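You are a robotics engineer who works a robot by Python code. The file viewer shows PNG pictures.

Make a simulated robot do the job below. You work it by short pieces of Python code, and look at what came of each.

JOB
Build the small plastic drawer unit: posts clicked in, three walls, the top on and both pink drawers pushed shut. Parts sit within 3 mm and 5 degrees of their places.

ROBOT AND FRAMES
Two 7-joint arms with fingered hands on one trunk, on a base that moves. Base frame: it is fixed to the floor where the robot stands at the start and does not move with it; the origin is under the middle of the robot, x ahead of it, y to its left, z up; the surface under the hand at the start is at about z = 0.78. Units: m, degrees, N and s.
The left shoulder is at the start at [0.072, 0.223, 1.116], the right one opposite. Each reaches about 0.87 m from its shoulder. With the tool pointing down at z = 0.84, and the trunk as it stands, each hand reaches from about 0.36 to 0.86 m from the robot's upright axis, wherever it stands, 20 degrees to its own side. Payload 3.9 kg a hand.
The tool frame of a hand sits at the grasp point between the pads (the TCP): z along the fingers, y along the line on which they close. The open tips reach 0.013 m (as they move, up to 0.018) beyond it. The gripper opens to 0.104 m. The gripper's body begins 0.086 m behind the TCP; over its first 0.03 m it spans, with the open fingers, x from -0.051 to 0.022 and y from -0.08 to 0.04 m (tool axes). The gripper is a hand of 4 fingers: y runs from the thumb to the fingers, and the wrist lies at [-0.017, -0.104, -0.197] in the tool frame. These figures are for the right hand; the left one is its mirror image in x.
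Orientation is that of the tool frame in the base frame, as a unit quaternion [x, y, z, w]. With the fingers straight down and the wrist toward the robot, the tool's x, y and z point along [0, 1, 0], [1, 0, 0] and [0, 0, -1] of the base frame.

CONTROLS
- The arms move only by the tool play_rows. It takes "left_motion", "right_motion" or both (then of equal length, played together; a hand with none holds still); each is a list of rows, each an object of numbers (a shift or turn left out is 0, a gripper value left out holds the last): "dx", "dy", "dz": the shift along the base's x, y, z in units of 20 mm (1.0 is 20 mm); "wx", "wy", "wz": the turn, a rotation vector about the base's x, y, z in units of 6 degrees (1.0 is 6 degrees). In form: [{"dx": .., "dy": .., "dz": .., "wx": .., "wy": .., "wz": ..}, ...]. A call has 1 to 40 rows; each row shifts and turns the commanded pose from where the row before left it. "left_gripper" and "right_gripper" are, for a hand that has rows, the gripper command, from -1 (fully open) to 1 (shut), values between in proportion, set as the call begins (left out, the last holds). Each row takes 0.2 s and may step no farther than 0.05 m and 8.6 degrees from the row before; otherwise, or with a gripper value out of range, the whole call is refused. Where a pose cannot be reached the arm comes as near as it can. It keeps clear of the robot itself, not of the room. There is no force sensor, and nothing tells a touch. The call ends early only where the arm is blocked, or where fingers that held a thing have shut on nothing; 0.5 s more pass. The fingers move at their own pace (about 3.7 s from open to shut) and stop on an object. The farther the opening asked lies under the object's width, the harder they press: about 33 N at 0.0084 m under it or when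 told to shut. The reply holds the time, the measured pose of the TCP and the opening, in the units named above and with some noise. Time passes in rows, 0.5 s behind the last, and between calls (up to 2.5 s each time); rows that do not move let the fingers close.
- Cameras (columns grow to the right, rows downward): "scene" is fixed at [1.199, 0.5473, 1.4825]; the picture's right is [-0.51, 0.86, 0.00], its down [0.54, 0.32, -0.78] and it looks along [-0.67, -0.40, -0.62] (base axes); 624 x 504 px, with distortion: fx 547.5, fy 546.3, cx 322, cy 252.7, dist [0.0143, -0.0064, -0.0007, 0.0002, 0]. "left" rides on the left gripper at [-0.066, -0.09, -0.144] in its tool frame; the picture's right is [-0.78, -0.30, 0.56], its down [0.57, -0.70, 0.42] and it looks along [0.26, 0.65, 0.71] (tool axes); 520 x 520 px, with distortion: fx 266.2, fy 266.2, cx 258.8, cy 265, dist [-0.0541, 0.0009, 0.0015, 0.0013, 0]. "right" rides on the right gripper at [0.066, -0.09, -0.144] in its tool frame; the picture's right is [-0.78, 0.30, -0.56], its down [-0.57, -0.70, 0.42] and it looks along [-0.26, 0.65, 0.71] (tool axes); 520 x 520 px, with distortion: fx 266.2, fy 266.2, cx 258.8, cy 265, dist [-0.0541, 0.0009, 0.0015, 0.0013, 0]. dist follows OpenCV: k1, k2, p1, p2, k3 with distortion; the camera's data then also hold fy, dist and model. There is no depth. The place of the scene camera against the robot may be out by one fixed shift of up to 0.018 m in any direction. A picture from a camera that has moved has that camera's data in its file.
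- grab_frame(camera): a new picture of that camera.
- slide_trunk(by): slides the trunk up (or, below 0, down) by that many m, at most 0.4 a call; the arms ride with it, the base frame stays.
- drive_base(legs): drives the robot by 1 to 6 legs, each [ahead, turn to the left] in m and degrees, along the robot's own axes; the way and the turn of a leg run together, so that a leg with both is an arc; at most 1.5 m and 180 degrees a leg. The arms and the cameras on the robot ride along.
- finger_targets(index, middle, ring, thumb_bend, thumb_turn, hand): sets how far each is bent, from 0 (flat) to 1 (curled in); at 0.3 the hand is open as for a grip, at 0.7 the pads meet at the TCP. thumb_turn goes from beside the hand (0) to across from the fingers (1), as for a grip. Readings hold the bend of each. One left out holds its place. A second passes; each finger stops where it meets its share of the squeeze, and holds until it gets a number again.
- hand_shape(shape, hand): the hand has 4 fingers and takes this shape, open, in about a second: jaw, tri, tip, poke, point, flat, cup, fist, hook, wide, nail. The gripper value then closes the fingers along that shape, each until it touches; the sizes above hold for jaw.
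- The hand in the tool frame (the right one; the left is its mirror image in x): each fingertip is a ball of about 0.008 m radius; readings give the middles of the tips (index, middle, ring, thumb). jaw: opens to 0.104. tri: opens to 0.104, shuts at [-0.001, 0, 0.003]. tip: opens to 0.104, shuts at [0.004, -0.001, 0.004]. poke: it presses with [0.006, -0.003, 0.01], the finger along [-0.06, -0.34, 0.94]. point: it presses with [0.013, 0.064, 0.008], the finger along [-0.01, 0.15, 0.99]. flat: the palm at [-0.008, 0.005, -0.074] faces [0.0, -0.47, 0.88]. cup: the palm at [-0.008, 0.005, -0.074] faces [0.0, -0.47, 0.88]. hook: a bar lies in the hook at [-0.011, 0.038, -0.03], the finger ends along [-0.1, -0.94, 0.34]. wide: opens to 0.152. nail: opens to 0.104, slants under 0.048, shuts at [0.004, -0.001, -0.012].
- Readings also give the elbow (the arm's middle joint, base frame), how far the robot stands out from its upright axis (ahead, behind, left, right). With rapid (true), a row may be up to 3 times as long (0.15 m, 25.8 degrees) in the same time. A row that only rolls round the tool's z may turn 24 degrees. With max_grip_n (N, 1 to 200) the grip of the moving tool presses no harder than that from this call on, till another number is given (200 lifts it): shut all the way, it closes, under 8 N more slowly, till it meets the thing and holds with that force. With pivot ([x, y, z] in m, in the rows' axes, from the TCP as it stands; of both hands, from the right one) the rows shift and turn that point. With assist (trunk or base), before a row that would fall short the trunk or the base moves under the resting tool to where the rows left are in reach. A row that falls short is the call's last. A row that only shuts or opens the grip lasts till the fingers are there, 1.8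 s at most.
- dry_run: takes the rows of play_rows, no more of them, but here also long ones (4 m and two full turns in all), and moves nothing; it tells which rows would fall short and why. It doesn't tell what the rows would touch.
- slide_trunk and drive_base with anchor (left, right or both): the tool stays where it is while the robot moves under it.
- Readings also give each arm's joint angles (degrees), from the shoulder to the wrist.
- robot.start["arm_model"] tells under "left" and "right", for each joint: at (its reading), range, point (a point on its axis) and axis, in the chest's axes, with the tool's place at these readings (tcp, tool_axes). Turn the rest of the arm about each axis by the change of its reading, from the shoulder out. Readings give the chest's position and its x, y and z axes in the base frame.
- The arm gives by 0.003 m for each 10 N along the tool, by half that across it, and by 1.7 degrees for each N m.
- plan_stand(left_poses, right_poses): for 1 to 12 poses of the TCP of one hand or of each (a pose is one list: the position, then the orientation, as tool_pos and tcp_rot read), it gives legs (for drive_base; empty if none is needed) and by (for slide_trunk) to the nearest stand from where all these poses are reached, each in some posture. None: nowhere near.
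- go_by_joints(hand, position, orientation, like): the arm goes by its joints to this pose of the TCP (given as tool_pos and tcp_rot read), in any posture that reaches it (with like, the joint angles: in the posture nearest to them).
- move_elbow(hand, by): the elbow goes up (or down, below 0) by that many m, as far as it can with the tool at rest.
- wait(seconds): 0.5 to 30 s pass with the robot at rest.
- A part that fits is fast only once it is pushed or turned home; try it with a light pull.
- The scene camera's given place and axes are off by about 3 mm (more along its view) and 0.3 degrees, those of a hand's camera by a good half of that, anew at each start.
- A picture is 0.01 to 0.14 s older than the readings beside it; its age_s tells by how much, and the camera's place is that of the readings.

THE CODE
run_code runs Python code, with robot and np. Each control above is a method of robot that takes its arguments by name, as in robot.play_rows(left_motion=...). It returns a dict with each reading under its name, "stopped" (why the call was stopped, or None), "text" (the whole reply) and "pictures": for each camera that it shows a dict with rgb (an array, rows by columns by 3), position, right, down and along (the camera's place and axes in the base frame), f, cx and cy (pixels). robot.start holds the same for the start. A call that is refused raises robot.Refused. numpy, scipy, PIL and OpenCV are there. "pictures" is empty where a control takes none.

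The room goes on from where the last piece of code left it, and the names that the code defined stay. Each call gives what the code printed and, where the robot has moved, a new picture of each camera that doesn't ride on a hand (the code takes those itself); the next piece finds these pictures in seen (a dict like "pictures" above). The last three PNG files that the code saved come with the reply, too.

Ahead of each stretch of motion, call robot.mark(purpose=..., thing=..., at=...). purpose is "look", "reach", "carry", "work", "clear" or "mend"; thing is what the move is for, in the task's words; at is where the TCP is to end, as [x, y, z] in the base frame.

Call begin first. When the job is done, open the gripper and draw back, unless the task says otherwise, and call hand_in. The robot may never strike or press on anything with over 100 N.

Request:
begin()

```text
The code runs in /workdir/runs/start0.
time: 0.0
left_tool_pos: [0.4574, 0.3973, 1.1007]
left_tcp_rot: [0.707, 0.707, 0.0, 0.001]
left_opening: 0.1038
left_shape: jaw
left_bend: [0.3, 0.3, 0.3, 0.3, 0.98]
left_fingertips: [[-0.0119, 0.0602, 0.0026], [0.0122, 0.0597, 0.0041], [0.0346, 0.0601, -0.0002], [-0.0002, -0.0599, 0.0008]]
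left_joint angles: [4.9, 74.9, 33.3, 127.9, 79.2, -98.2, 30.0]
left_elbow: [0.1064, 0.5068, 1.0573]
right_tool_pos: [0.5235, -0.1411, 1.1336]
right_tcp_rot: [0.707, 0.707, 0.001, 0.0]
right_opening: 0.1037
right_shape: jaw
right_bend: [0.3, 0.3, 0.3, 0.3, 0.98]
right_fingertips: [[0.0123, 0.0594, 0.0035], [-0.0113, 0.0593, 0.0041], [-0.0352, 0.0588, -0.0001], [0.0, -0.0594, 0.001]]
right_joint angles: [74.4, 66.9, -31.5, 105.5, -107.1, 100.3, -132.7]
right_elbow: [0.2875, -0.4288, 1.1649]
trunk travel left (down, up): [-0.568, 0.372]
robot x, y, heading: [0.0015, -0.0007, 0.0]
stands out: [0.601, 0.235, 0.58, 0.506]
chest position: [-0.001, -0.0004, 1.1156]
chest axes: [[1.0, 0.0, -0.0002], [0.0, 1.0, -0.0001], [0.0002, 0.0001, 1.0]]
at 0 s; pictures: scene
```

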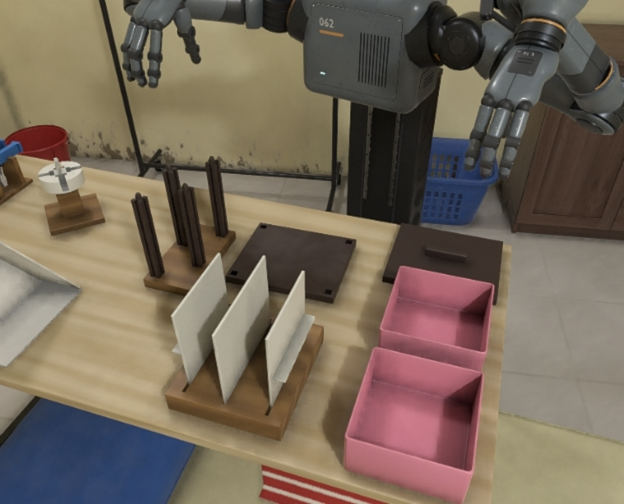

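```python
import numpy as np, cv2, json
from PIL import Image
print(robot.start.keys())
print(json.dumps(robot.start['arm_model'], default=lambda o: np.asarray(o).tolist()))
P={}
for c in ['scene','left','right']:
    r=robot.grab_frame(camera=c)
    p=r['pictures'][c]; P[c]=p
    print(c,{k:(v if k!='rgb' else v.shape) for k,v in p.items()})
    Image.fromarray(p['rgb']).resize((p['rgb'].shape[1]*2,p['rgb'].shape[0]*2),Image.LANCZOS).save(c+'.png')
print([m for m in dir(robot) if not m.startswith('_')])
```

```text
dict_keys(['stopped', 'text', 'time', 'left_tool_pos', 'left_tcp_rot', 'left_opening', 'left_shape', 'left_bend', 'left_fingertips', 'left_joint angles', 'left_elbow', 'right_tool_pos', 'right_tcp_rot', 'right_opening', 'right_shape', 'right_bend', 'right_fingertips', 'right_joint angles', 'right_elbow', 'trunk travel left (down, up)', 'robot x, y, heading', 'stands out', 'chest position', 'chest axes', 'pictures', 'arm_model'])
{"left": {"at": [4.88, 74.93, 33.3, 127.86, 79.23, -98.18, 30.04], "range": [[-66.0, 170.0], [-23.0, 147.0], [-147.0, 147.0], [2.0, 144.0], [-164.0, 164.0], [-115.0, 115.0], [-172.0, 172.0]], "point": [[0.0698, 0.1535, 0.0001], [0.0716, 0.2229, 0.0002], [0.0755, 0.3067, -0.0222], [0.1083, 0.5057, -0.0567], [0.1892, 0.4765, 0.0168], [0.3525, 0.4149, 0.1812], [0.3856, 0.4149, 0.1373]], "axis": [[0.0, -0.9553, -0.2956], [0.9964, -0.0251, 0.0814], [-0.0454, -0.965, 0.2581], [0.6072, -0.2318, -0.76], [-0.5985, 0.4957, -0.6294], [-0.4, -0.8655, -0.3014], [-0.6019, 0.0001, 0.7985]], "slides": [false, false, false, false, false, false, false], "tcp": [0.457, 0.3981, -0.0153], "tool_axes": [[0.0002, 1.0, 0.0001], [1.0, -0.0002, 0.0001], [0.0001, 0.0001, -1.0]]}, "right": {"at": [74.39, 66.93, -31.52, 105.5, -107.09, 100.33, -132.72], "range":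 [[-66.0, 170.0], [-23.0, 147.0], [-147.0, 147.0], [2.0, 144.0], [-164.0, 164.0], [-115.0, 115.0], [-172.0, 172.0]], "point": [[0.0698, -0.1536, 0.0001], [0.0896, -0.2187, 0.0144], [0.1436, -0.2864, 0.0196], [0.2879, -0.4285, 0.0489], [0.357, -0.3678, 0.1147], [0.4193, -0.1585, 0.2138], [0.4524, -0.1585, 0.1699]], "axis": [[0.0, -0.9554, 0.2955], [-0.269, -0.2846, -0.9202], [0.6224, -0.7804, 0.0594], [-0.486, -0.3259, 0.8109], [0.4249, 0.7228, 0.5451], [-0.5873, 0.6783, -0.4417], [0.6016, 0.0007, -0.7988]], "slides": [false, false, false, false, false, false, false], "tcp": [0.5236, -0.1416, 0.0173], "tool_axes": [[-0.0005, 1.0, 0.0005], [1.0, 0.0005, -0.0003], [-0.0003, 0.0005, -1.0]]}}
scene {'position': array([1.199 , 0.5473, 1.4825]), 'right': array([-0.5133,  0.8582,  0.    ]), 'down': array([ 0.5364,  0.3208, -0.7806]), 'along': array([-0.67  , -0.4007, -0.625 ]), 'f': 547.5, 'cx': 322.0, 'cy': 252.7, 'fy': 546.3, 'dist': array([ 0.0143, -0.0064, -0.0007,  0.0002,  0.    ]), 'model': 'radial', 'age_s': 0.082, 'rgb': (504, 624, 3)}
left {'position': array([0.3665, 0.3304, 1.2451]), 'right': array([-0.2962, -0.7754, -0.5577]), 'down': array([-0.7015,  0.5729, -0.4239]), 'along': array([ 0.6482,  0.2656, -0.7136]), 'f': 266.2, 'cx': 258.8, 'cy': 265.0, 'fy': 266.2, 'dist': array([-0.0541,  0.0009,  0.0015,  0.0013,  0.    ]), 'model': 'radial', 'age_s': 0.089, 'rgb': (520, 520, 3)}
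right {'position': array([ 0.4329, -0.0764,  1.2747]), 'right': array([ 0.2974, -0.7763,  0.556 ]), 'down': array([-0.7016, -0.5726, -0.4242]), 'along': array([ 0.6475, -0.2639, -0.7149]), 'f': 266.2, 'cx': 258.8, 'cy': 265.0, 'fy': 266.2, 'dist': array([-0.0541,  0.0009,  0.0015,  0.0013,  0.    ]), 'model': 'radial', 'age_s': 0.113, 'rgb': (520, 520, 3)}
['Refused', 'start']
at 0 s; pictures: scene.png, left.png, right.png
```

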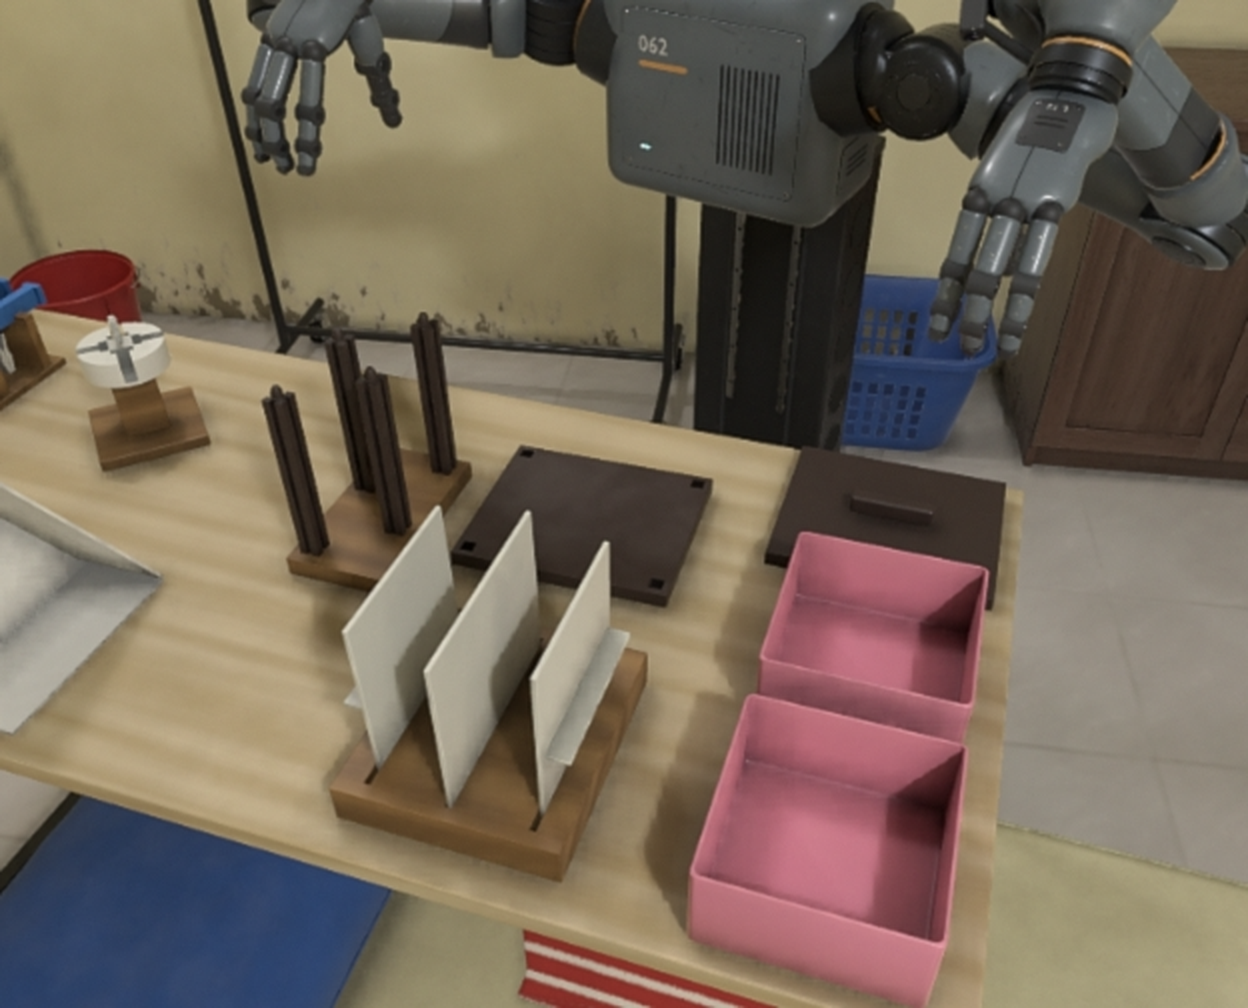

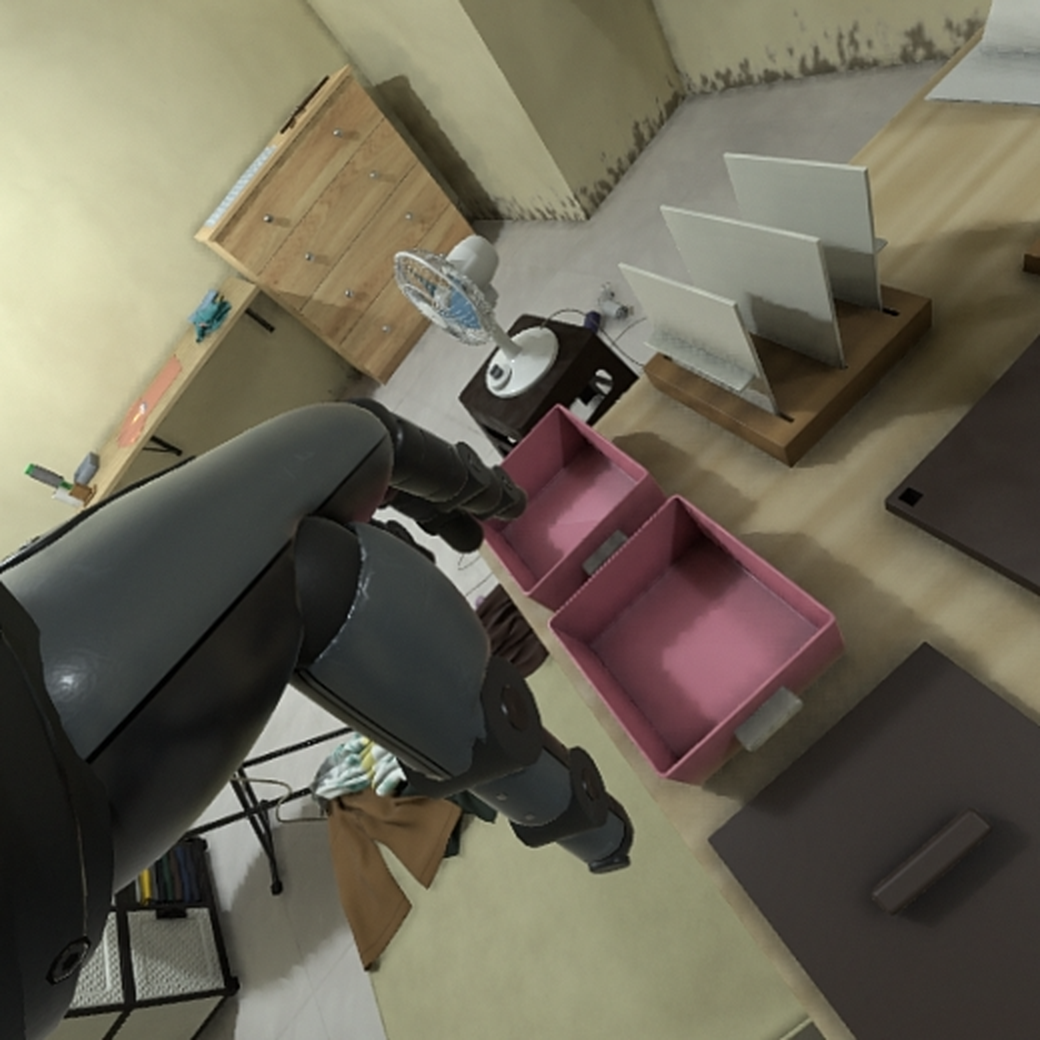

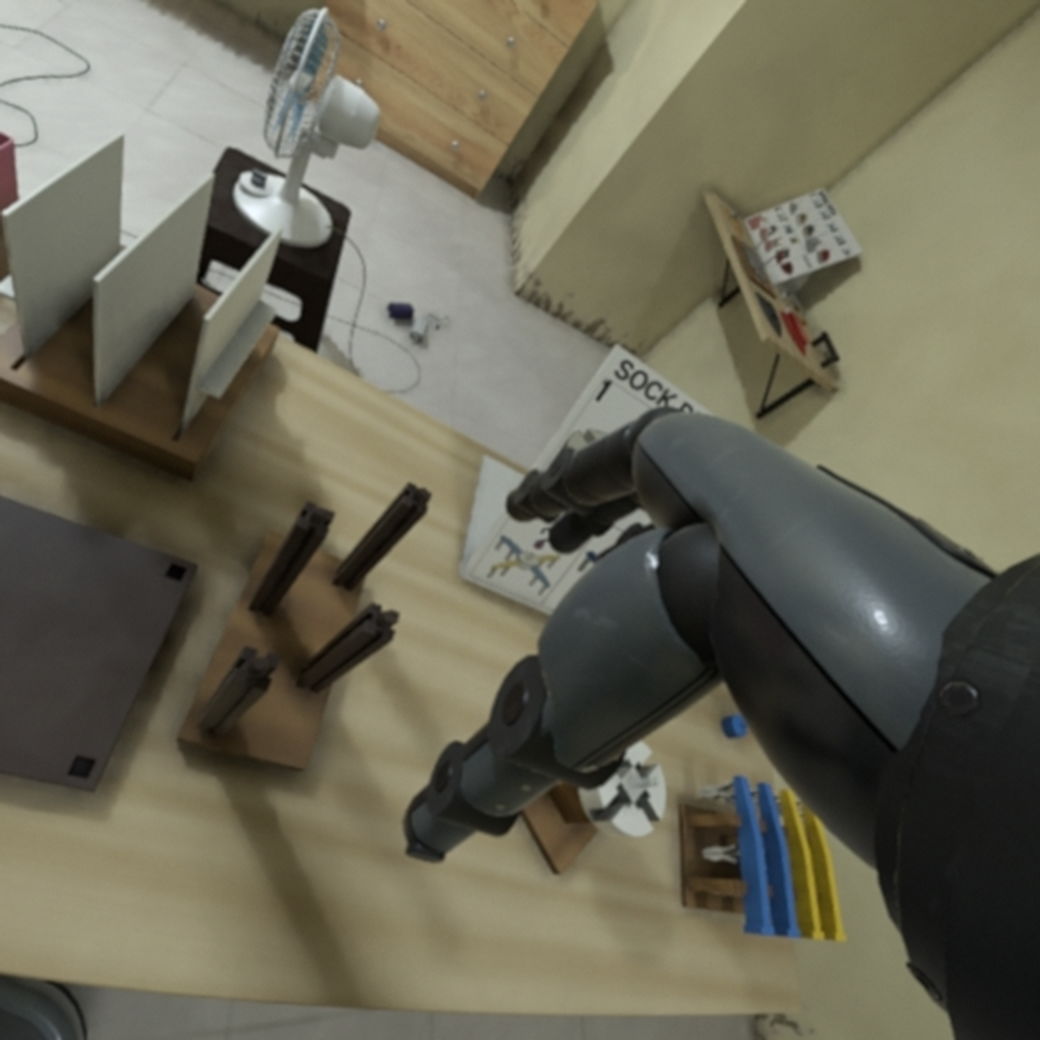

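```python
from scipy.spatial.transform import Rotation as Rot
from scipy.optimize import least_squares
from PIL import ImageDraw
def grab(c,n=6):
    ps=[robot.grab_frame(camera=c) for _ in range(n)]
    p=dict(ps[-1]['pictures'][c])
    p['rgb']=np.mean([q['pictures'][c]['rgb'].astype(float) for q in ps],0)
    for k in ['position','right','down','along']:
        p[k]=np.mean([q['pictures'][c][k] for q in ps],0)
    p['reads']=[{k:v for k,v in q.items() if k!='pictures'} for q in ps]
    return p
def Rc(p):
    R=np.array([p['right'],p['down'],p['along']],float)
    u,s,v=np.linalg.svd(R); return u@v
def Km(p): return np.array([[p['f'],0,p['cx']],[0,p['fy'],p['cy']],[0,0,1]])
def proj(p,X):
    X=np.atleast_2d(np.array(X,float)); Y=(X-p['position'])@Rc(p).T
    uv,_=cv2.projectPoints(Y.reshape(-1,1,3),np.zeros(3),np.zeros(3),Km(p),np.array(p['dist'],float))
    return uv.reshape(-1,2)
def ray(p,uv):
    x=cv2.undistortPointsIter(np.array(uv,float).reshape(1,1,2),Km(p),np.array(p['dist'],float),None,None,(3,50,1e-9)).ravel()
    d=Rc(p).T@np.array([x[0],x[1],1]); return d/np.linalg.norm(d)
def onz(p,uv,z):
    d=ray(p,uv); return p['position']+d*(z-p['position'][2])/d[2]
def tri(obs):
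    A=np.zeros((3,3));b=np.zeros(3)
    for p,uv in obs:
        d=ray(p,uv);M=np.eye(3)-np.outer(d,d);A+=M;b+=M@p['position']
    X=np.linalg.solve(A,b)
    return X,[np.round(proj(p,X)[0]-uv,1) for p,uv in obs]
def crop(p,x0,y0,x1,y1,s=8,name='crop.png',gamma=1.0,gain=1.0,pts=None,lines=None,grid=10):
    a=np.clip(p['rgb'].astype(float)*gain/255,0,1)**gamma*255
    M=np.array([[s,0,-x0*s+ (s-1)/2],[0,s,-y0*s+(s-1)/2]],float)
    im=cv2.warpAffine(a.astype(np.float32),M,((x1-x0)*s,(y1-y0)*s),flags=cv2.INTER_CUBIC)
    im=Image.fromarray(np.clip(im,0,255).astype(np.uint8)); d=ImageDraw.Draw(im)
    f=lambda u,v:((u-x0)*s+(s-1)/2,(v-y0)*s+(s-1)/2)
    if grid:
        for u in range(-(-x0//grid)*grid,x1,grid):
            X=f(u,0)[0]; d.line([X,0,X,8],fill=(255,255,0)); d.text((X+2,8),str(u),fill=(255,255,0))
            for v in range(-(-y0//grid)*grid,y1,grid):
                Y=f(0,v)[1]; d.point([(X,Y),(X+1,Y),(X,Y+1),(X+1,Y+1)],fill=(0,255,255))
        for v in range(-(-y0//grid)*grid,y1,grid):
            Y=f(0,v)[1]; d.line([0,Y,8,Y],fill=(255,255,0)); d.text((10,Y-5),str(v),fill=(255,255,0))
    if pts is not None:
        for u,v in pts:
            X,Y=f(u,v); d.ellipse([X-2,Y-2,X+2,Y+2],outline=(255,0,0))
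    if lines is not None:
        for L in lines:
            d.line([f(u,v) for u,v in L],fill=(0,255,0))
    if name: im.save(name)
    return im
np.set_printoptions(precision=4,suppress=True,linewidth=160)
S0=grab('scene',10);L0=grab('left',10);R0=grab('right',10)
print(S0['reads'][-1]['text'])
crop(S0,120,145,260,305,7,'a.png',gamma=0.6)
crop(R0,70,230,225,400,7,'b.png',gamma=0.6)
crop(S0,215,210,370,315,8,'c.png',gamma=0.6)
```

```text
taken
at 0 s; pictures: a.png, b.png, c.png
```

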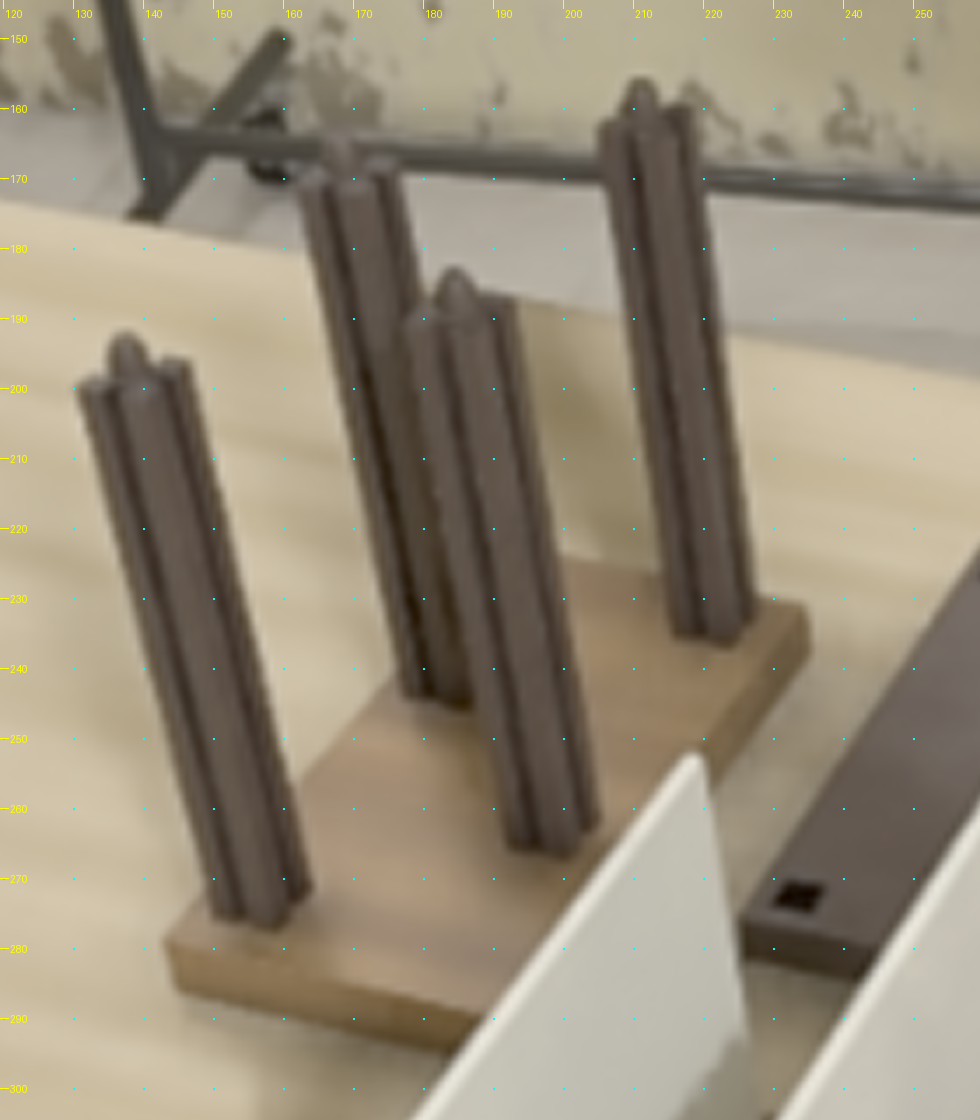

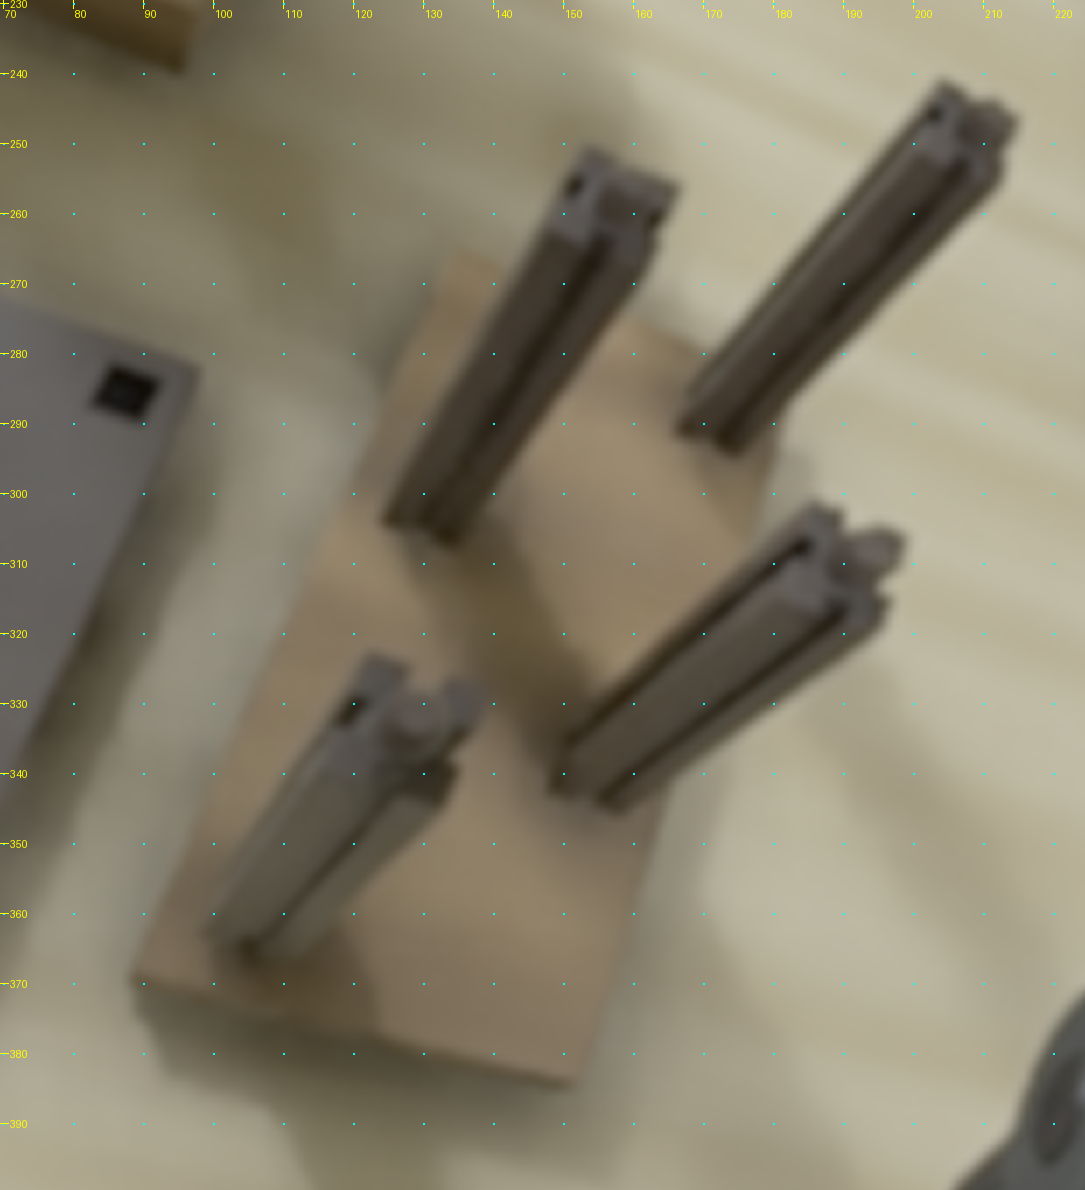

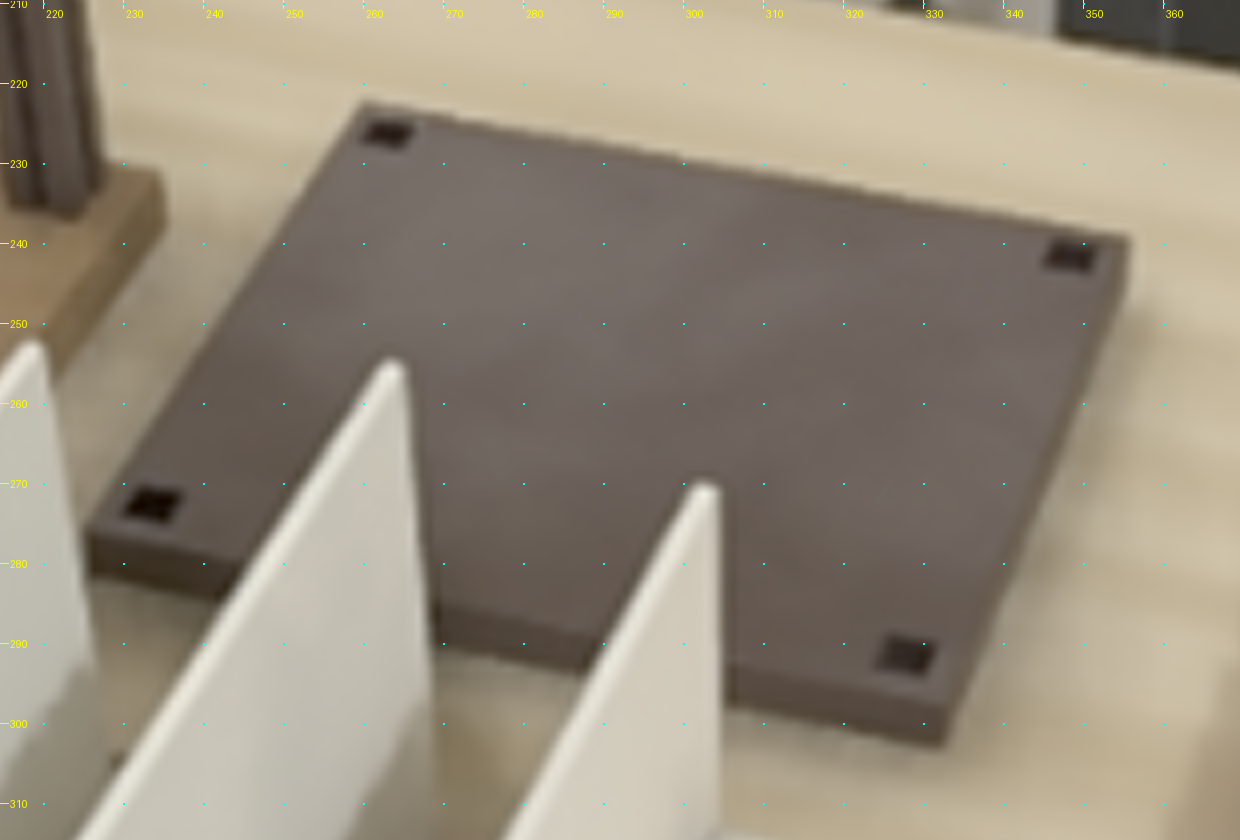

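```python
crop(S0,160,245,335,445,6,'a.png',gamma=0.9)
crop(R0,0,60,150,250,6,'b.png',gamma=0.7)
crop(L0,300,65,520,305,5,'c.png',gamma=0.7)
```

```text
at 0 s; pictures: a.png, b.png, c.png
```

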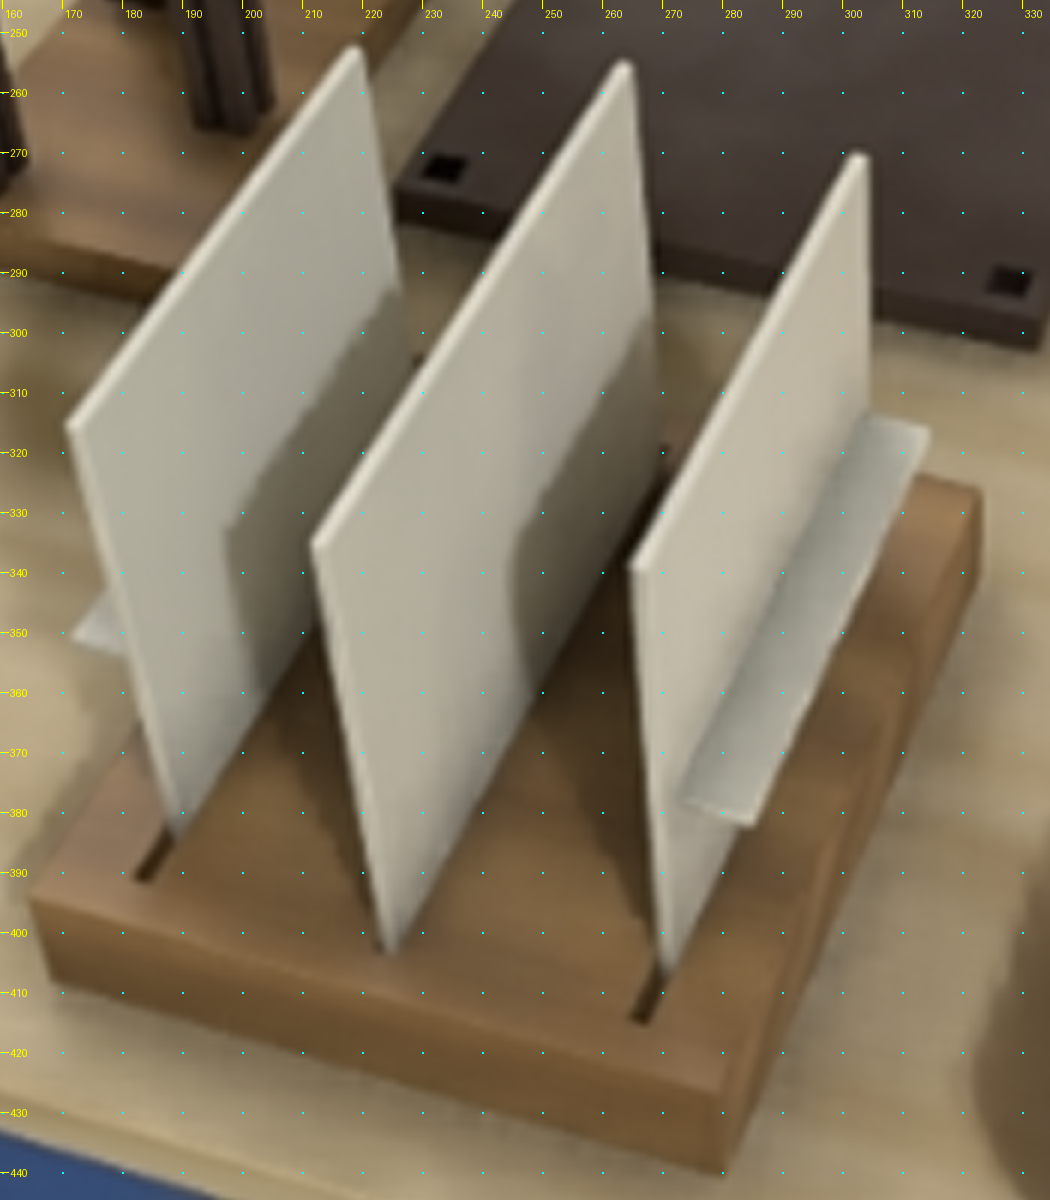

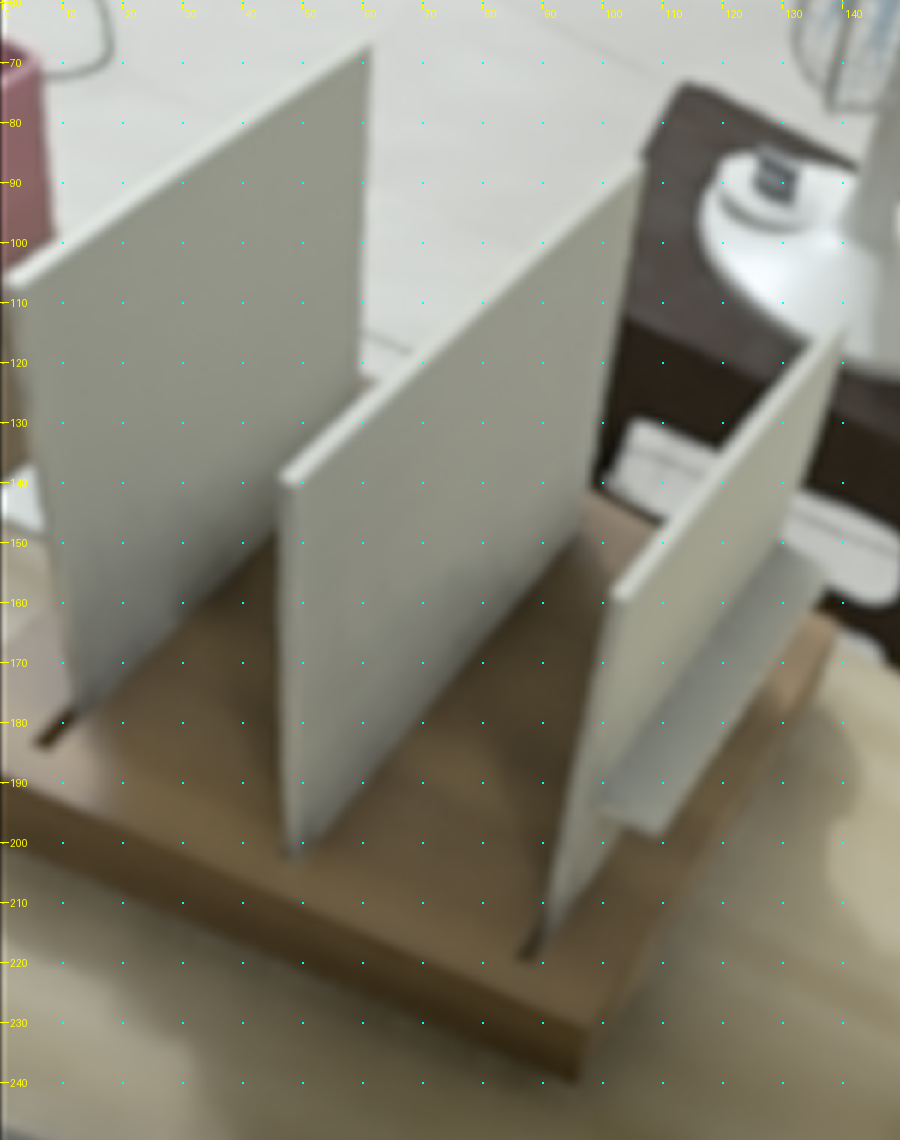

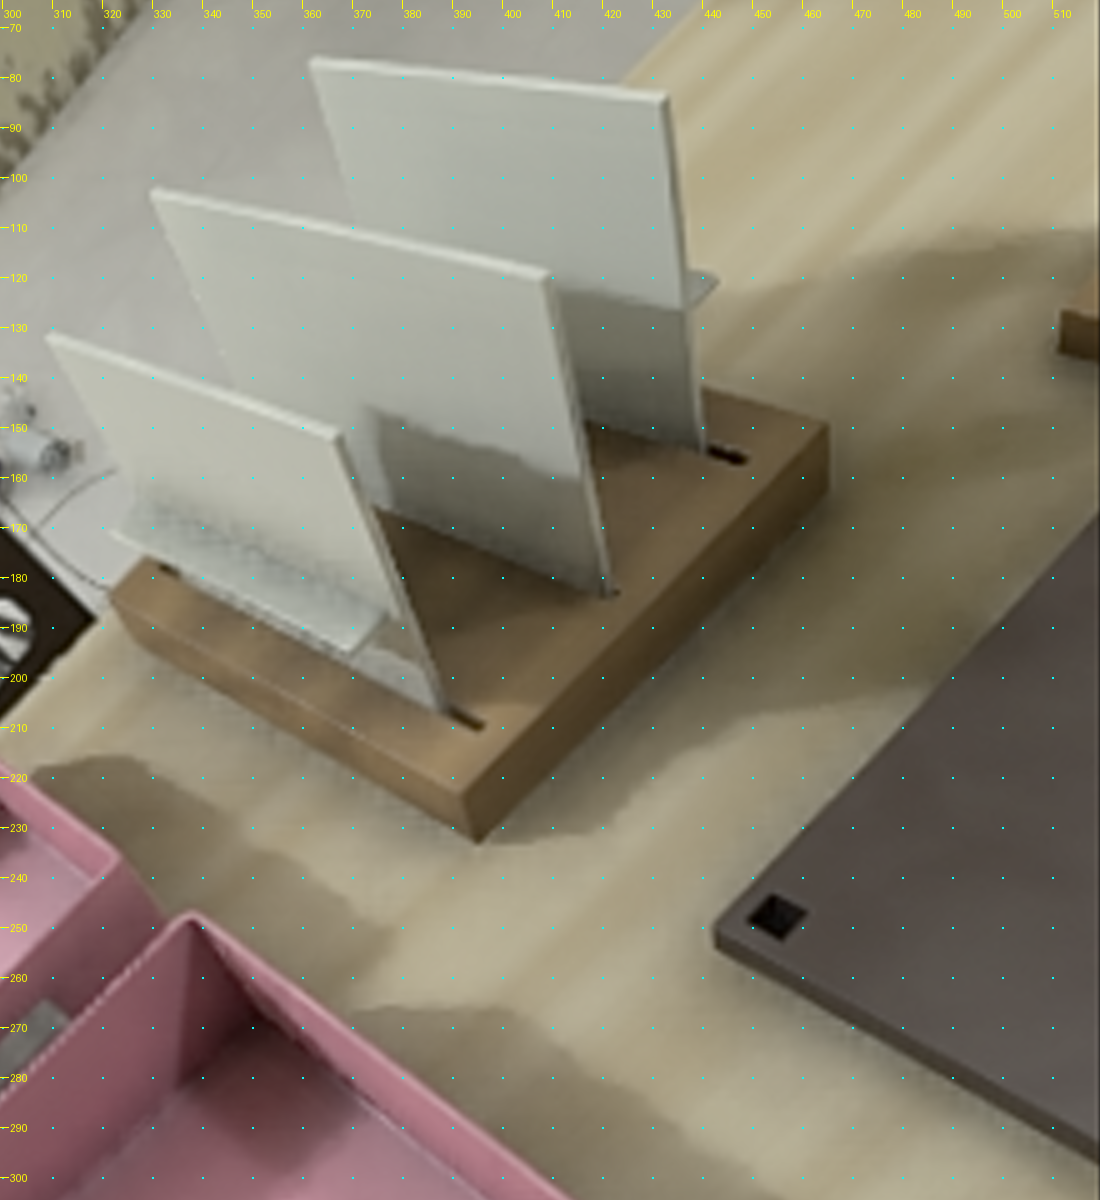

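```python
crop(S0,335,215,520,504,4,'a.png',gamma=0.7)
crop(L0,230,190,440,400,5,'b.png',gamma=0.7)
crop(L0,340,310,520,520,5,'c.png',gamma=0.6)
```

```text
at 0 s; pictures: a.png, b.png, c.png
```

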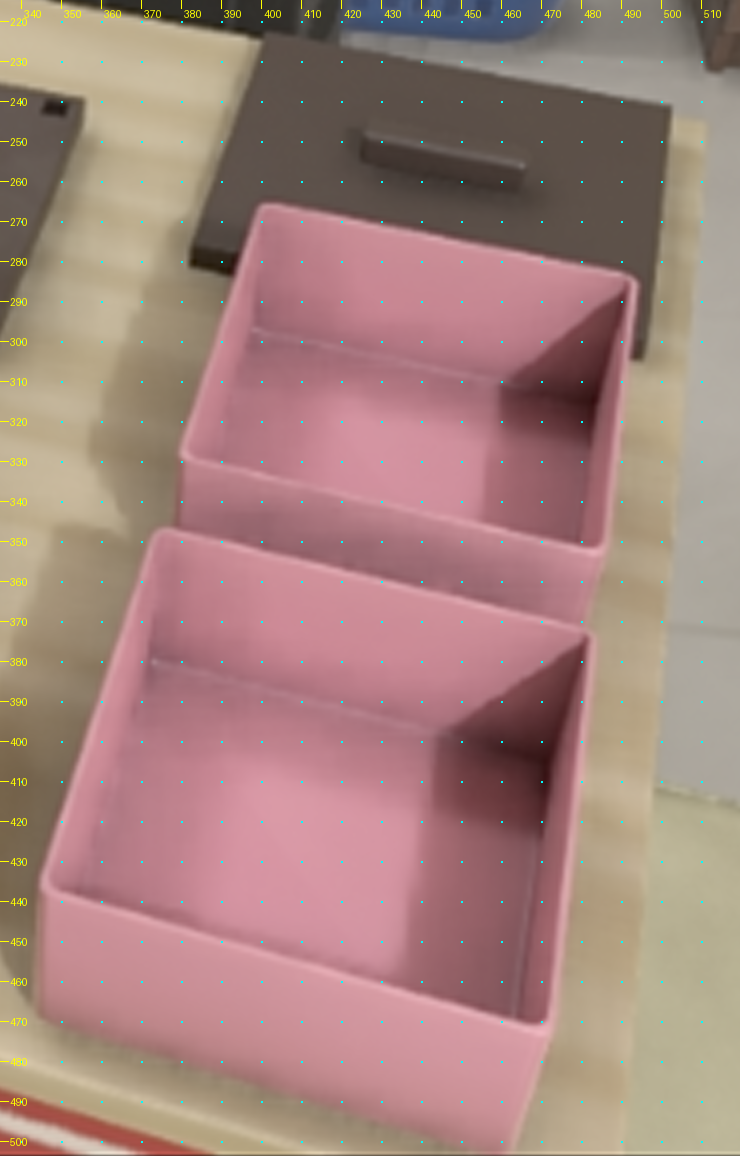

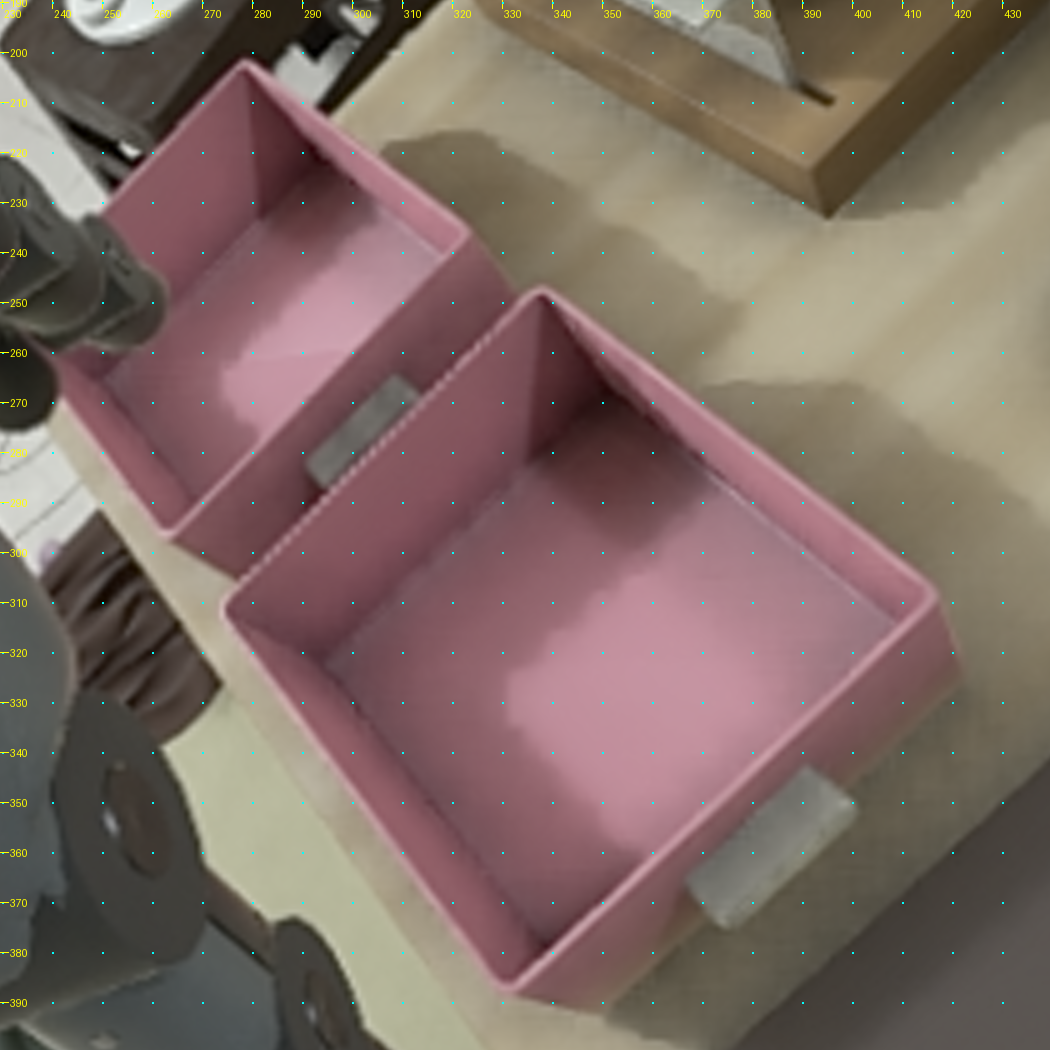

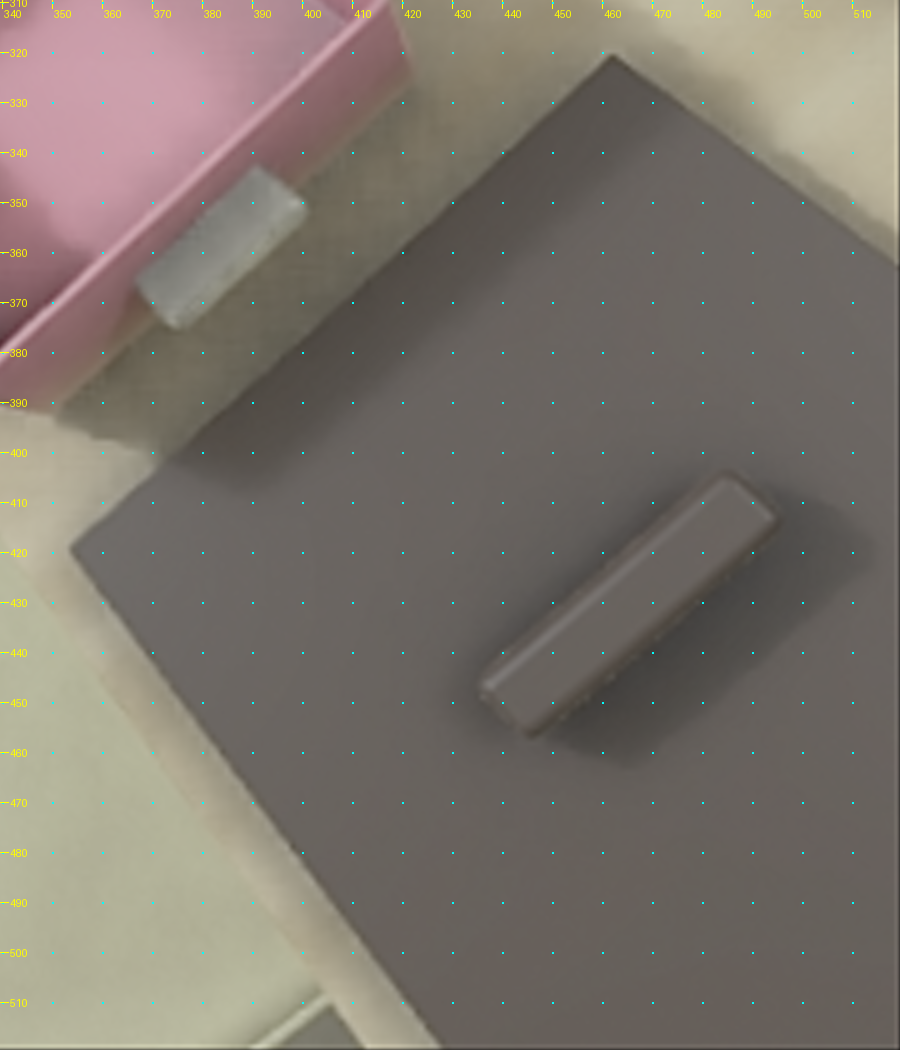

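```python
obs0={
'H_nr':{'S':(263.0,226.2),'R':(40.7,383.0)},
'H_fr':{'S':(233.7,272.6),'R':(87.6,285.6)},
'H_fl':{'S':(327.8,291.4),'L':(454.8,247.8)},
'B_fr':{'S':(225,275.3),'R':(98,282)},
'B_fl':{'S':(333,297.8),'L':(442.3,249.8)},
'Wr_n':{'S':(218.5,252.5),'R':(102.7,158.7),'L':(432.5,84)},
'Wr_f':{'S':(171.7,315.3),'R':(139.8,114.5),'L':(362,76.8)},
'Wm_n':{'S':(263.6,255),'R':(47.7,139.5),'L':(408.8,119.5)},
'Wm_f':{'S':(212.5,335),'R':(105.7,87.5),'L':(330.3,102.8)},
'Wl_n':{'S':(302.7,270.3),'R':(2,106.3),'L':(367,151.2)},
'Wl_f':{'S':(266,338.7),'R':(60.5,67.3),'L':(309.3,131.7)},
'rack_nl':{'S':(323,326.3),'L':(392,223.5)},
'rack_nr':{'R':(97,231),'L':(465.3,149.5)},
'rack_nr_b':{'R':(96,240),'L':(465.5,162)},
'rack_fr':{'S':(164.5,394),'R':(139.3,163.3)},
'rack_fl':{'S':(280.5,426.5),'L':(321.3,183.7)},
'D1_nr':{'S':(400,265.5),'L':(416.5,308.5)},
'D1_nl':{'S':(493.5,284.5),'L':(331.3,388)},
'D1_fr':{'S':(380,328.7),'L':(337.8,247)},
'D1_fl':{'S':(485,353),'L':(274,311)},
'D2_nr':{'S':(374,346.7),'L':(323.3,236)},
'D2_nl':{'S':(482.7,372.7),'L':(263,296.7)},
'D2_fr':{'S':(345,436.7),'L':(278.5,201.5)},
'T_fr':{'S':(382.2,276.3),'L':(462,320.3)},
'P_a':{'S':(211,157),'R':(129.5,331.5)},
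'P_b':{'S':(168,165.5),'R':(196,307.5)},
'P_c':{'S':(184.5,184),'R':(160.5,256.5)},
'P_d':{'S':(137.5,193.3),'R':(212,246)},
'prack_nl':{'S':(234.5,231),'R':(88,368.5)},
}
cams0={'S':S0,'R':R0,'L':L0}
def adj(p,d):
    q=dict(p); q['position']=p['position']+d[:3]; Q=Rot.from_rotvec(d[3:]).as_matrix()
    for k in ['right','down','along']: q[k]=Q@p[k]
    return q
names=list(obs0)
X0=np.array([tri([(cams0[c],uv) for c,uv in obs0[n].items()])[0] for n in names])
def res(x):
    cs={c:adj(cams0[c],x[6*i:6*i+6]) for i,c in enumerate('SRL')}
    X=x[18:].reshape(-1,3); r=[]
    for n,Xi in zip(names,X):
        for c,uv in obs0[n].items(): r+=list((proj(cs[c],Xi)[0]-uv)/0.5)
    r+=list(x[0:3]/0.01)+list(x[3:6]/np.radians(0.3))
    for i in (6,12): r+=list(x[i:i+3]/0.0018)+list(x[i+3:i+6]/np.radians(0.2))
    return np.array(r)
sol=least_squares(res,np.r_[np.zeros(18),X0.ravel()],x_scale=0.001)
print(sol.x[:18].reshape(3,6)*[1e3,1e3,1e3,57.3,57.3,57.3], np.sqrt(np.mean(sol.fun**2)))
C0={c:adj(cams0[c],sol.x[6*i:6*i+6]) for i,c in enumerate('SRL')}
PT=dict(zip(names,sol.x[18:].reshape(-1,3)))
for n in names: print(n,PT[n],{c:np.round(proj(C0[c],PT[n])[0]-uv,1) for c,uv in obs0[n].items()})
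```

```text
[[ -8.9289   4.7199 -10.8217  -0.0499   0.1495  -0.1698]
 [ -1.3613  -0.7236   2.2275   0.1118  -0.215    0.0009]
 [  1.6506   0.5706  -1.8769   0.1252   0.141    0.1633]] 0.4535847402041969
H_nr [ 0.4547 -0.0281  0.803 ] {'S': array([-0.2,  0. ]), 'R': array([-0.1,  0. ])}
H_fr [0.6025 0.0107 0.8013] {'S': array([ 0.1, -0. ]), 'R': array([ 0.1, -0. ])}
H_fl [0.5559 0.1882 0.7997] {'S': array([0.1, 0.1]), 'L': array([ 0.1, -0.1])}
B_fr [0.617  0.002  0.8015] {'S': array([0.3, 0. ]), 'R': array([ 0.2, -0. ])}
B_fl [0.5644 0.2031 0.7984] {'S': array([-0.3, -0.1]), 'L': array([-0.1,  0.2])}
Wr_n [0.7118 0.0866 0.9553] {'S': array([ 0.3, -0. ]), 'R': array([0.2, 0.1]), 'L': array([-0.1, -0.1])}
Wr_f [0.8476 0.1174 0.9538] {'S': array([0.1, 0.2]), 'R': array([ 0.3, -0.5]), 'L': array([0.5, 0.1])}
Wm_n [0.6821 0.1483 0.9551] {'S': array([0. , 0.1]), 'R': array([-0.1,  0. ]), 'L': array([ 0. , -0.1])}
Wm_f [0.8477 0.1865 0.9541] {'S': array([-0., -0.]), 'R': array([ 0.2, -0.3]), 'L': array([0.3, 0.3])}
Wl_n [0.6822 0.2173 0.9553] {'S': array([-0.4, -0.1]), 'R': array([-0.2,  0.1]), 'L': array([-0.2,  0.1])}
Wl_f [0.818  0.2489 0.9539] {'S': array([0.1, 0.1]), 'R': array([ 0.2, -0.4]), 'L': array([0.5, 0.2])}
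rack_nl [0.6476 0.2321 0.8149] {'S': array([0., 0.]), 'L': array([ 0., -0.])}
rack_nr [0.6873 0.0591 0.816 ] {'R': array([-0.2,  0.4]), 'L': array([-0.3, -0.3])}
rack_nr_b [0.6885 0.0581 0.7833] {'R': array([-0.2,  0.4]), 'L': array([-0.3, -0.3])}
rack_fr [0.883  0.1053 0.8182] {'S': array([-0.1, -0. ]), 'R': array([-0.1,  0. ])}
rack_fl [0.8407 0.2781 0.8153] {'S': array([-0.3, -0.2]), 'L': array([-0.3,  0.5])}
D1_nr [0.4887 0.295  0.8581] {'S': array([0.4, 0.1]), 'L': array([ 0.2, -0.2])}
D1_nl [0.4531 0.4486 0.8568] {'S': array([-0.4,  0. ]), 'L': array([-0.3,  0.2])}
D1_fr [0.6423 0.3305 0.8574] {'S': array([0., 0.]), 'L': array([ 0., -0.])}
D1_fl [0.6072 0.4836 0.8569] {'S': array([-0.,  0.]), 'L': array([-0.,  0.])}
D2_nr [0.6802 0.3393 0.8578] {'S': array([0.2, 0.1]), 'L': array([ 0.1, -0.2])}
D2_nl [0.6455 0.4924 0.8582] {'S': array([ 0.1, -0. ]), 'L': array([ 0.1, -0.1])}
D2_fr [0.8341 0.3747 0.858 ] {'S': array([0., 0.]), 'L': array([ 0., -0.])}
T_fr [0.4625 0.2519 0.7948] {'S': array([-0.1, -0. ]), 'L': array([-0. ,  0.1])}
P_a [ 0.5199 -0.0834  0.9803] {'S': array([0.2, 0. ]), 'R': array([ 0.1, -0. ])}
P_b [ 0.5835 -0.1319  0.9797] {'S': array([-0.6, -0.2]), 'R': array([-0.5,  0.1])}
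P_c [ 0.6163 -0.0621  0.9795] {'S': array([0., 0.]), 'R': array([ 0., -0.])}
P_d [ 0.6788 -0.1093  0.9794] {'S': array([-0., -0.]), 'R': array([-0.,  0.])}
prack_nl [ 0.4973 -0.0682  0.8025] {'S': array([ 0.4, -0. ]), 'R': array([ 0.3, -0. ])}
at 0 s; pictures: none, as the robot has not moved
```

```python
print(R0['reads'][-1])
ps=[robot.grab_frame(camera='right')['pictures']['right'] for _ in range(8)]
print(np.array([np.r_[p['position'],p['along']] for p in ps]))
print(np.std([p['rgb'].astype(float) for p in ps],0).mean())
S=C0['S']
for n,uv in dict(edge1=(225,193),edge2=(400,224),corner=(511,245),left=(492,490),far1=(0,384),far2=(380,500),baseb=(332.5,303),baseb2=(225.7,281.3),rackb=(280.3,440.3),rackb2=(168,408),topb=(382,281),prb=(144.5,286)).items(): print(n,onz(S,uv,0.782))
for n,uv in dict(nr=(259.8,222.3),nl=(356,239.3),fr=(225,275.3),fl=(333,297.8),Hnl=(348.3,241.5),Hnr=(263,226.2),Hfr=(233.7,272.6),Hfl=(327.8,291.4)).items(): print(n,onz(S,uv,0.800))
for n,uv in dict(nr=(401,223),nl=(502.5,241.3),fr=(382.2,276.3),fl=(496,299)).items(): print('top',n,onz(S,uv,0.795))
import time
```

```text
{'stopped': None, 'text': 'taken', 'taken': ''}
[[ 0.4329 -0.0764  1.2747  0.6475 -0.2639 -0.7149]
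 [ 0.4329 -0.0764  1.2747  0.6475 -0.2639 -0.7149]
 [ 0.4329 -0.0764  1.2747  0.6475 -0.2639 -0.7149]
 [ 0.4329 -0.0764  1.2747  0.6475 -0.2639 -0.7149]
 [ 0.4329 -0.0764  1.2747  0.6475 -0.2639 -0.7149]
 [ 0.4329 -0.0764  1.2747  0.6475 -0.2639 -0.7149]
 [ 0.4329 -0.0764  1.2747  0.6475 -0.2639 -0.7149]
 [ 0.4329 -0.0764  1.2747  0.6475 -0.2639 -0.7149]]
4.532586687062499
edge1 [ 0.368  -0.2001  0.782 ]
edge2 [0.273 0.204 0.782]
corner [0.2248 0.4309 0.782 ]
left [0.7605 0.5555 0.782 ]
far1 [ 0.9814 -0.1511  0.782 ]
far2 [0.8476 0.4358 0.782 ]
baseb [0.5616 0.2013 0.782 ]
baseb2 [ 0.6136 -0.0024  0.782 ]
rackb [0.8417 0.277  0.782 ]
rackb2 [0.8822 0.103  0.782 ]
topb [0.4613 0.252  0.782 ]
prb [ 0.7019 -0.1248  0.782 ]
nr [ 0.443  -0.0445  0.8   ]
nl [0.3916 0.1585 0.8   ]
fr [0.616  0.0003 0.8   ]
fl [0.5659 0.2045 0.8   ]
Hnl [0.4061 0.1486 0.8   ]
Hnr [ 0.451  -0.0304  0.8   ]
Hfr [0.6015 0.0095 0.8   ]
Hfl [0.5561 0.188  0.8   ]
top nr [0.2858 0.2109 0.795 ]
top nl [0.2395 0.4149 0.795 ]
top fr [0.4627 0.2522 0.795 ]
top fl [0.4147 0.4543 0.795 ]
at 0 s; pictures: none, as the robot has not moved
```

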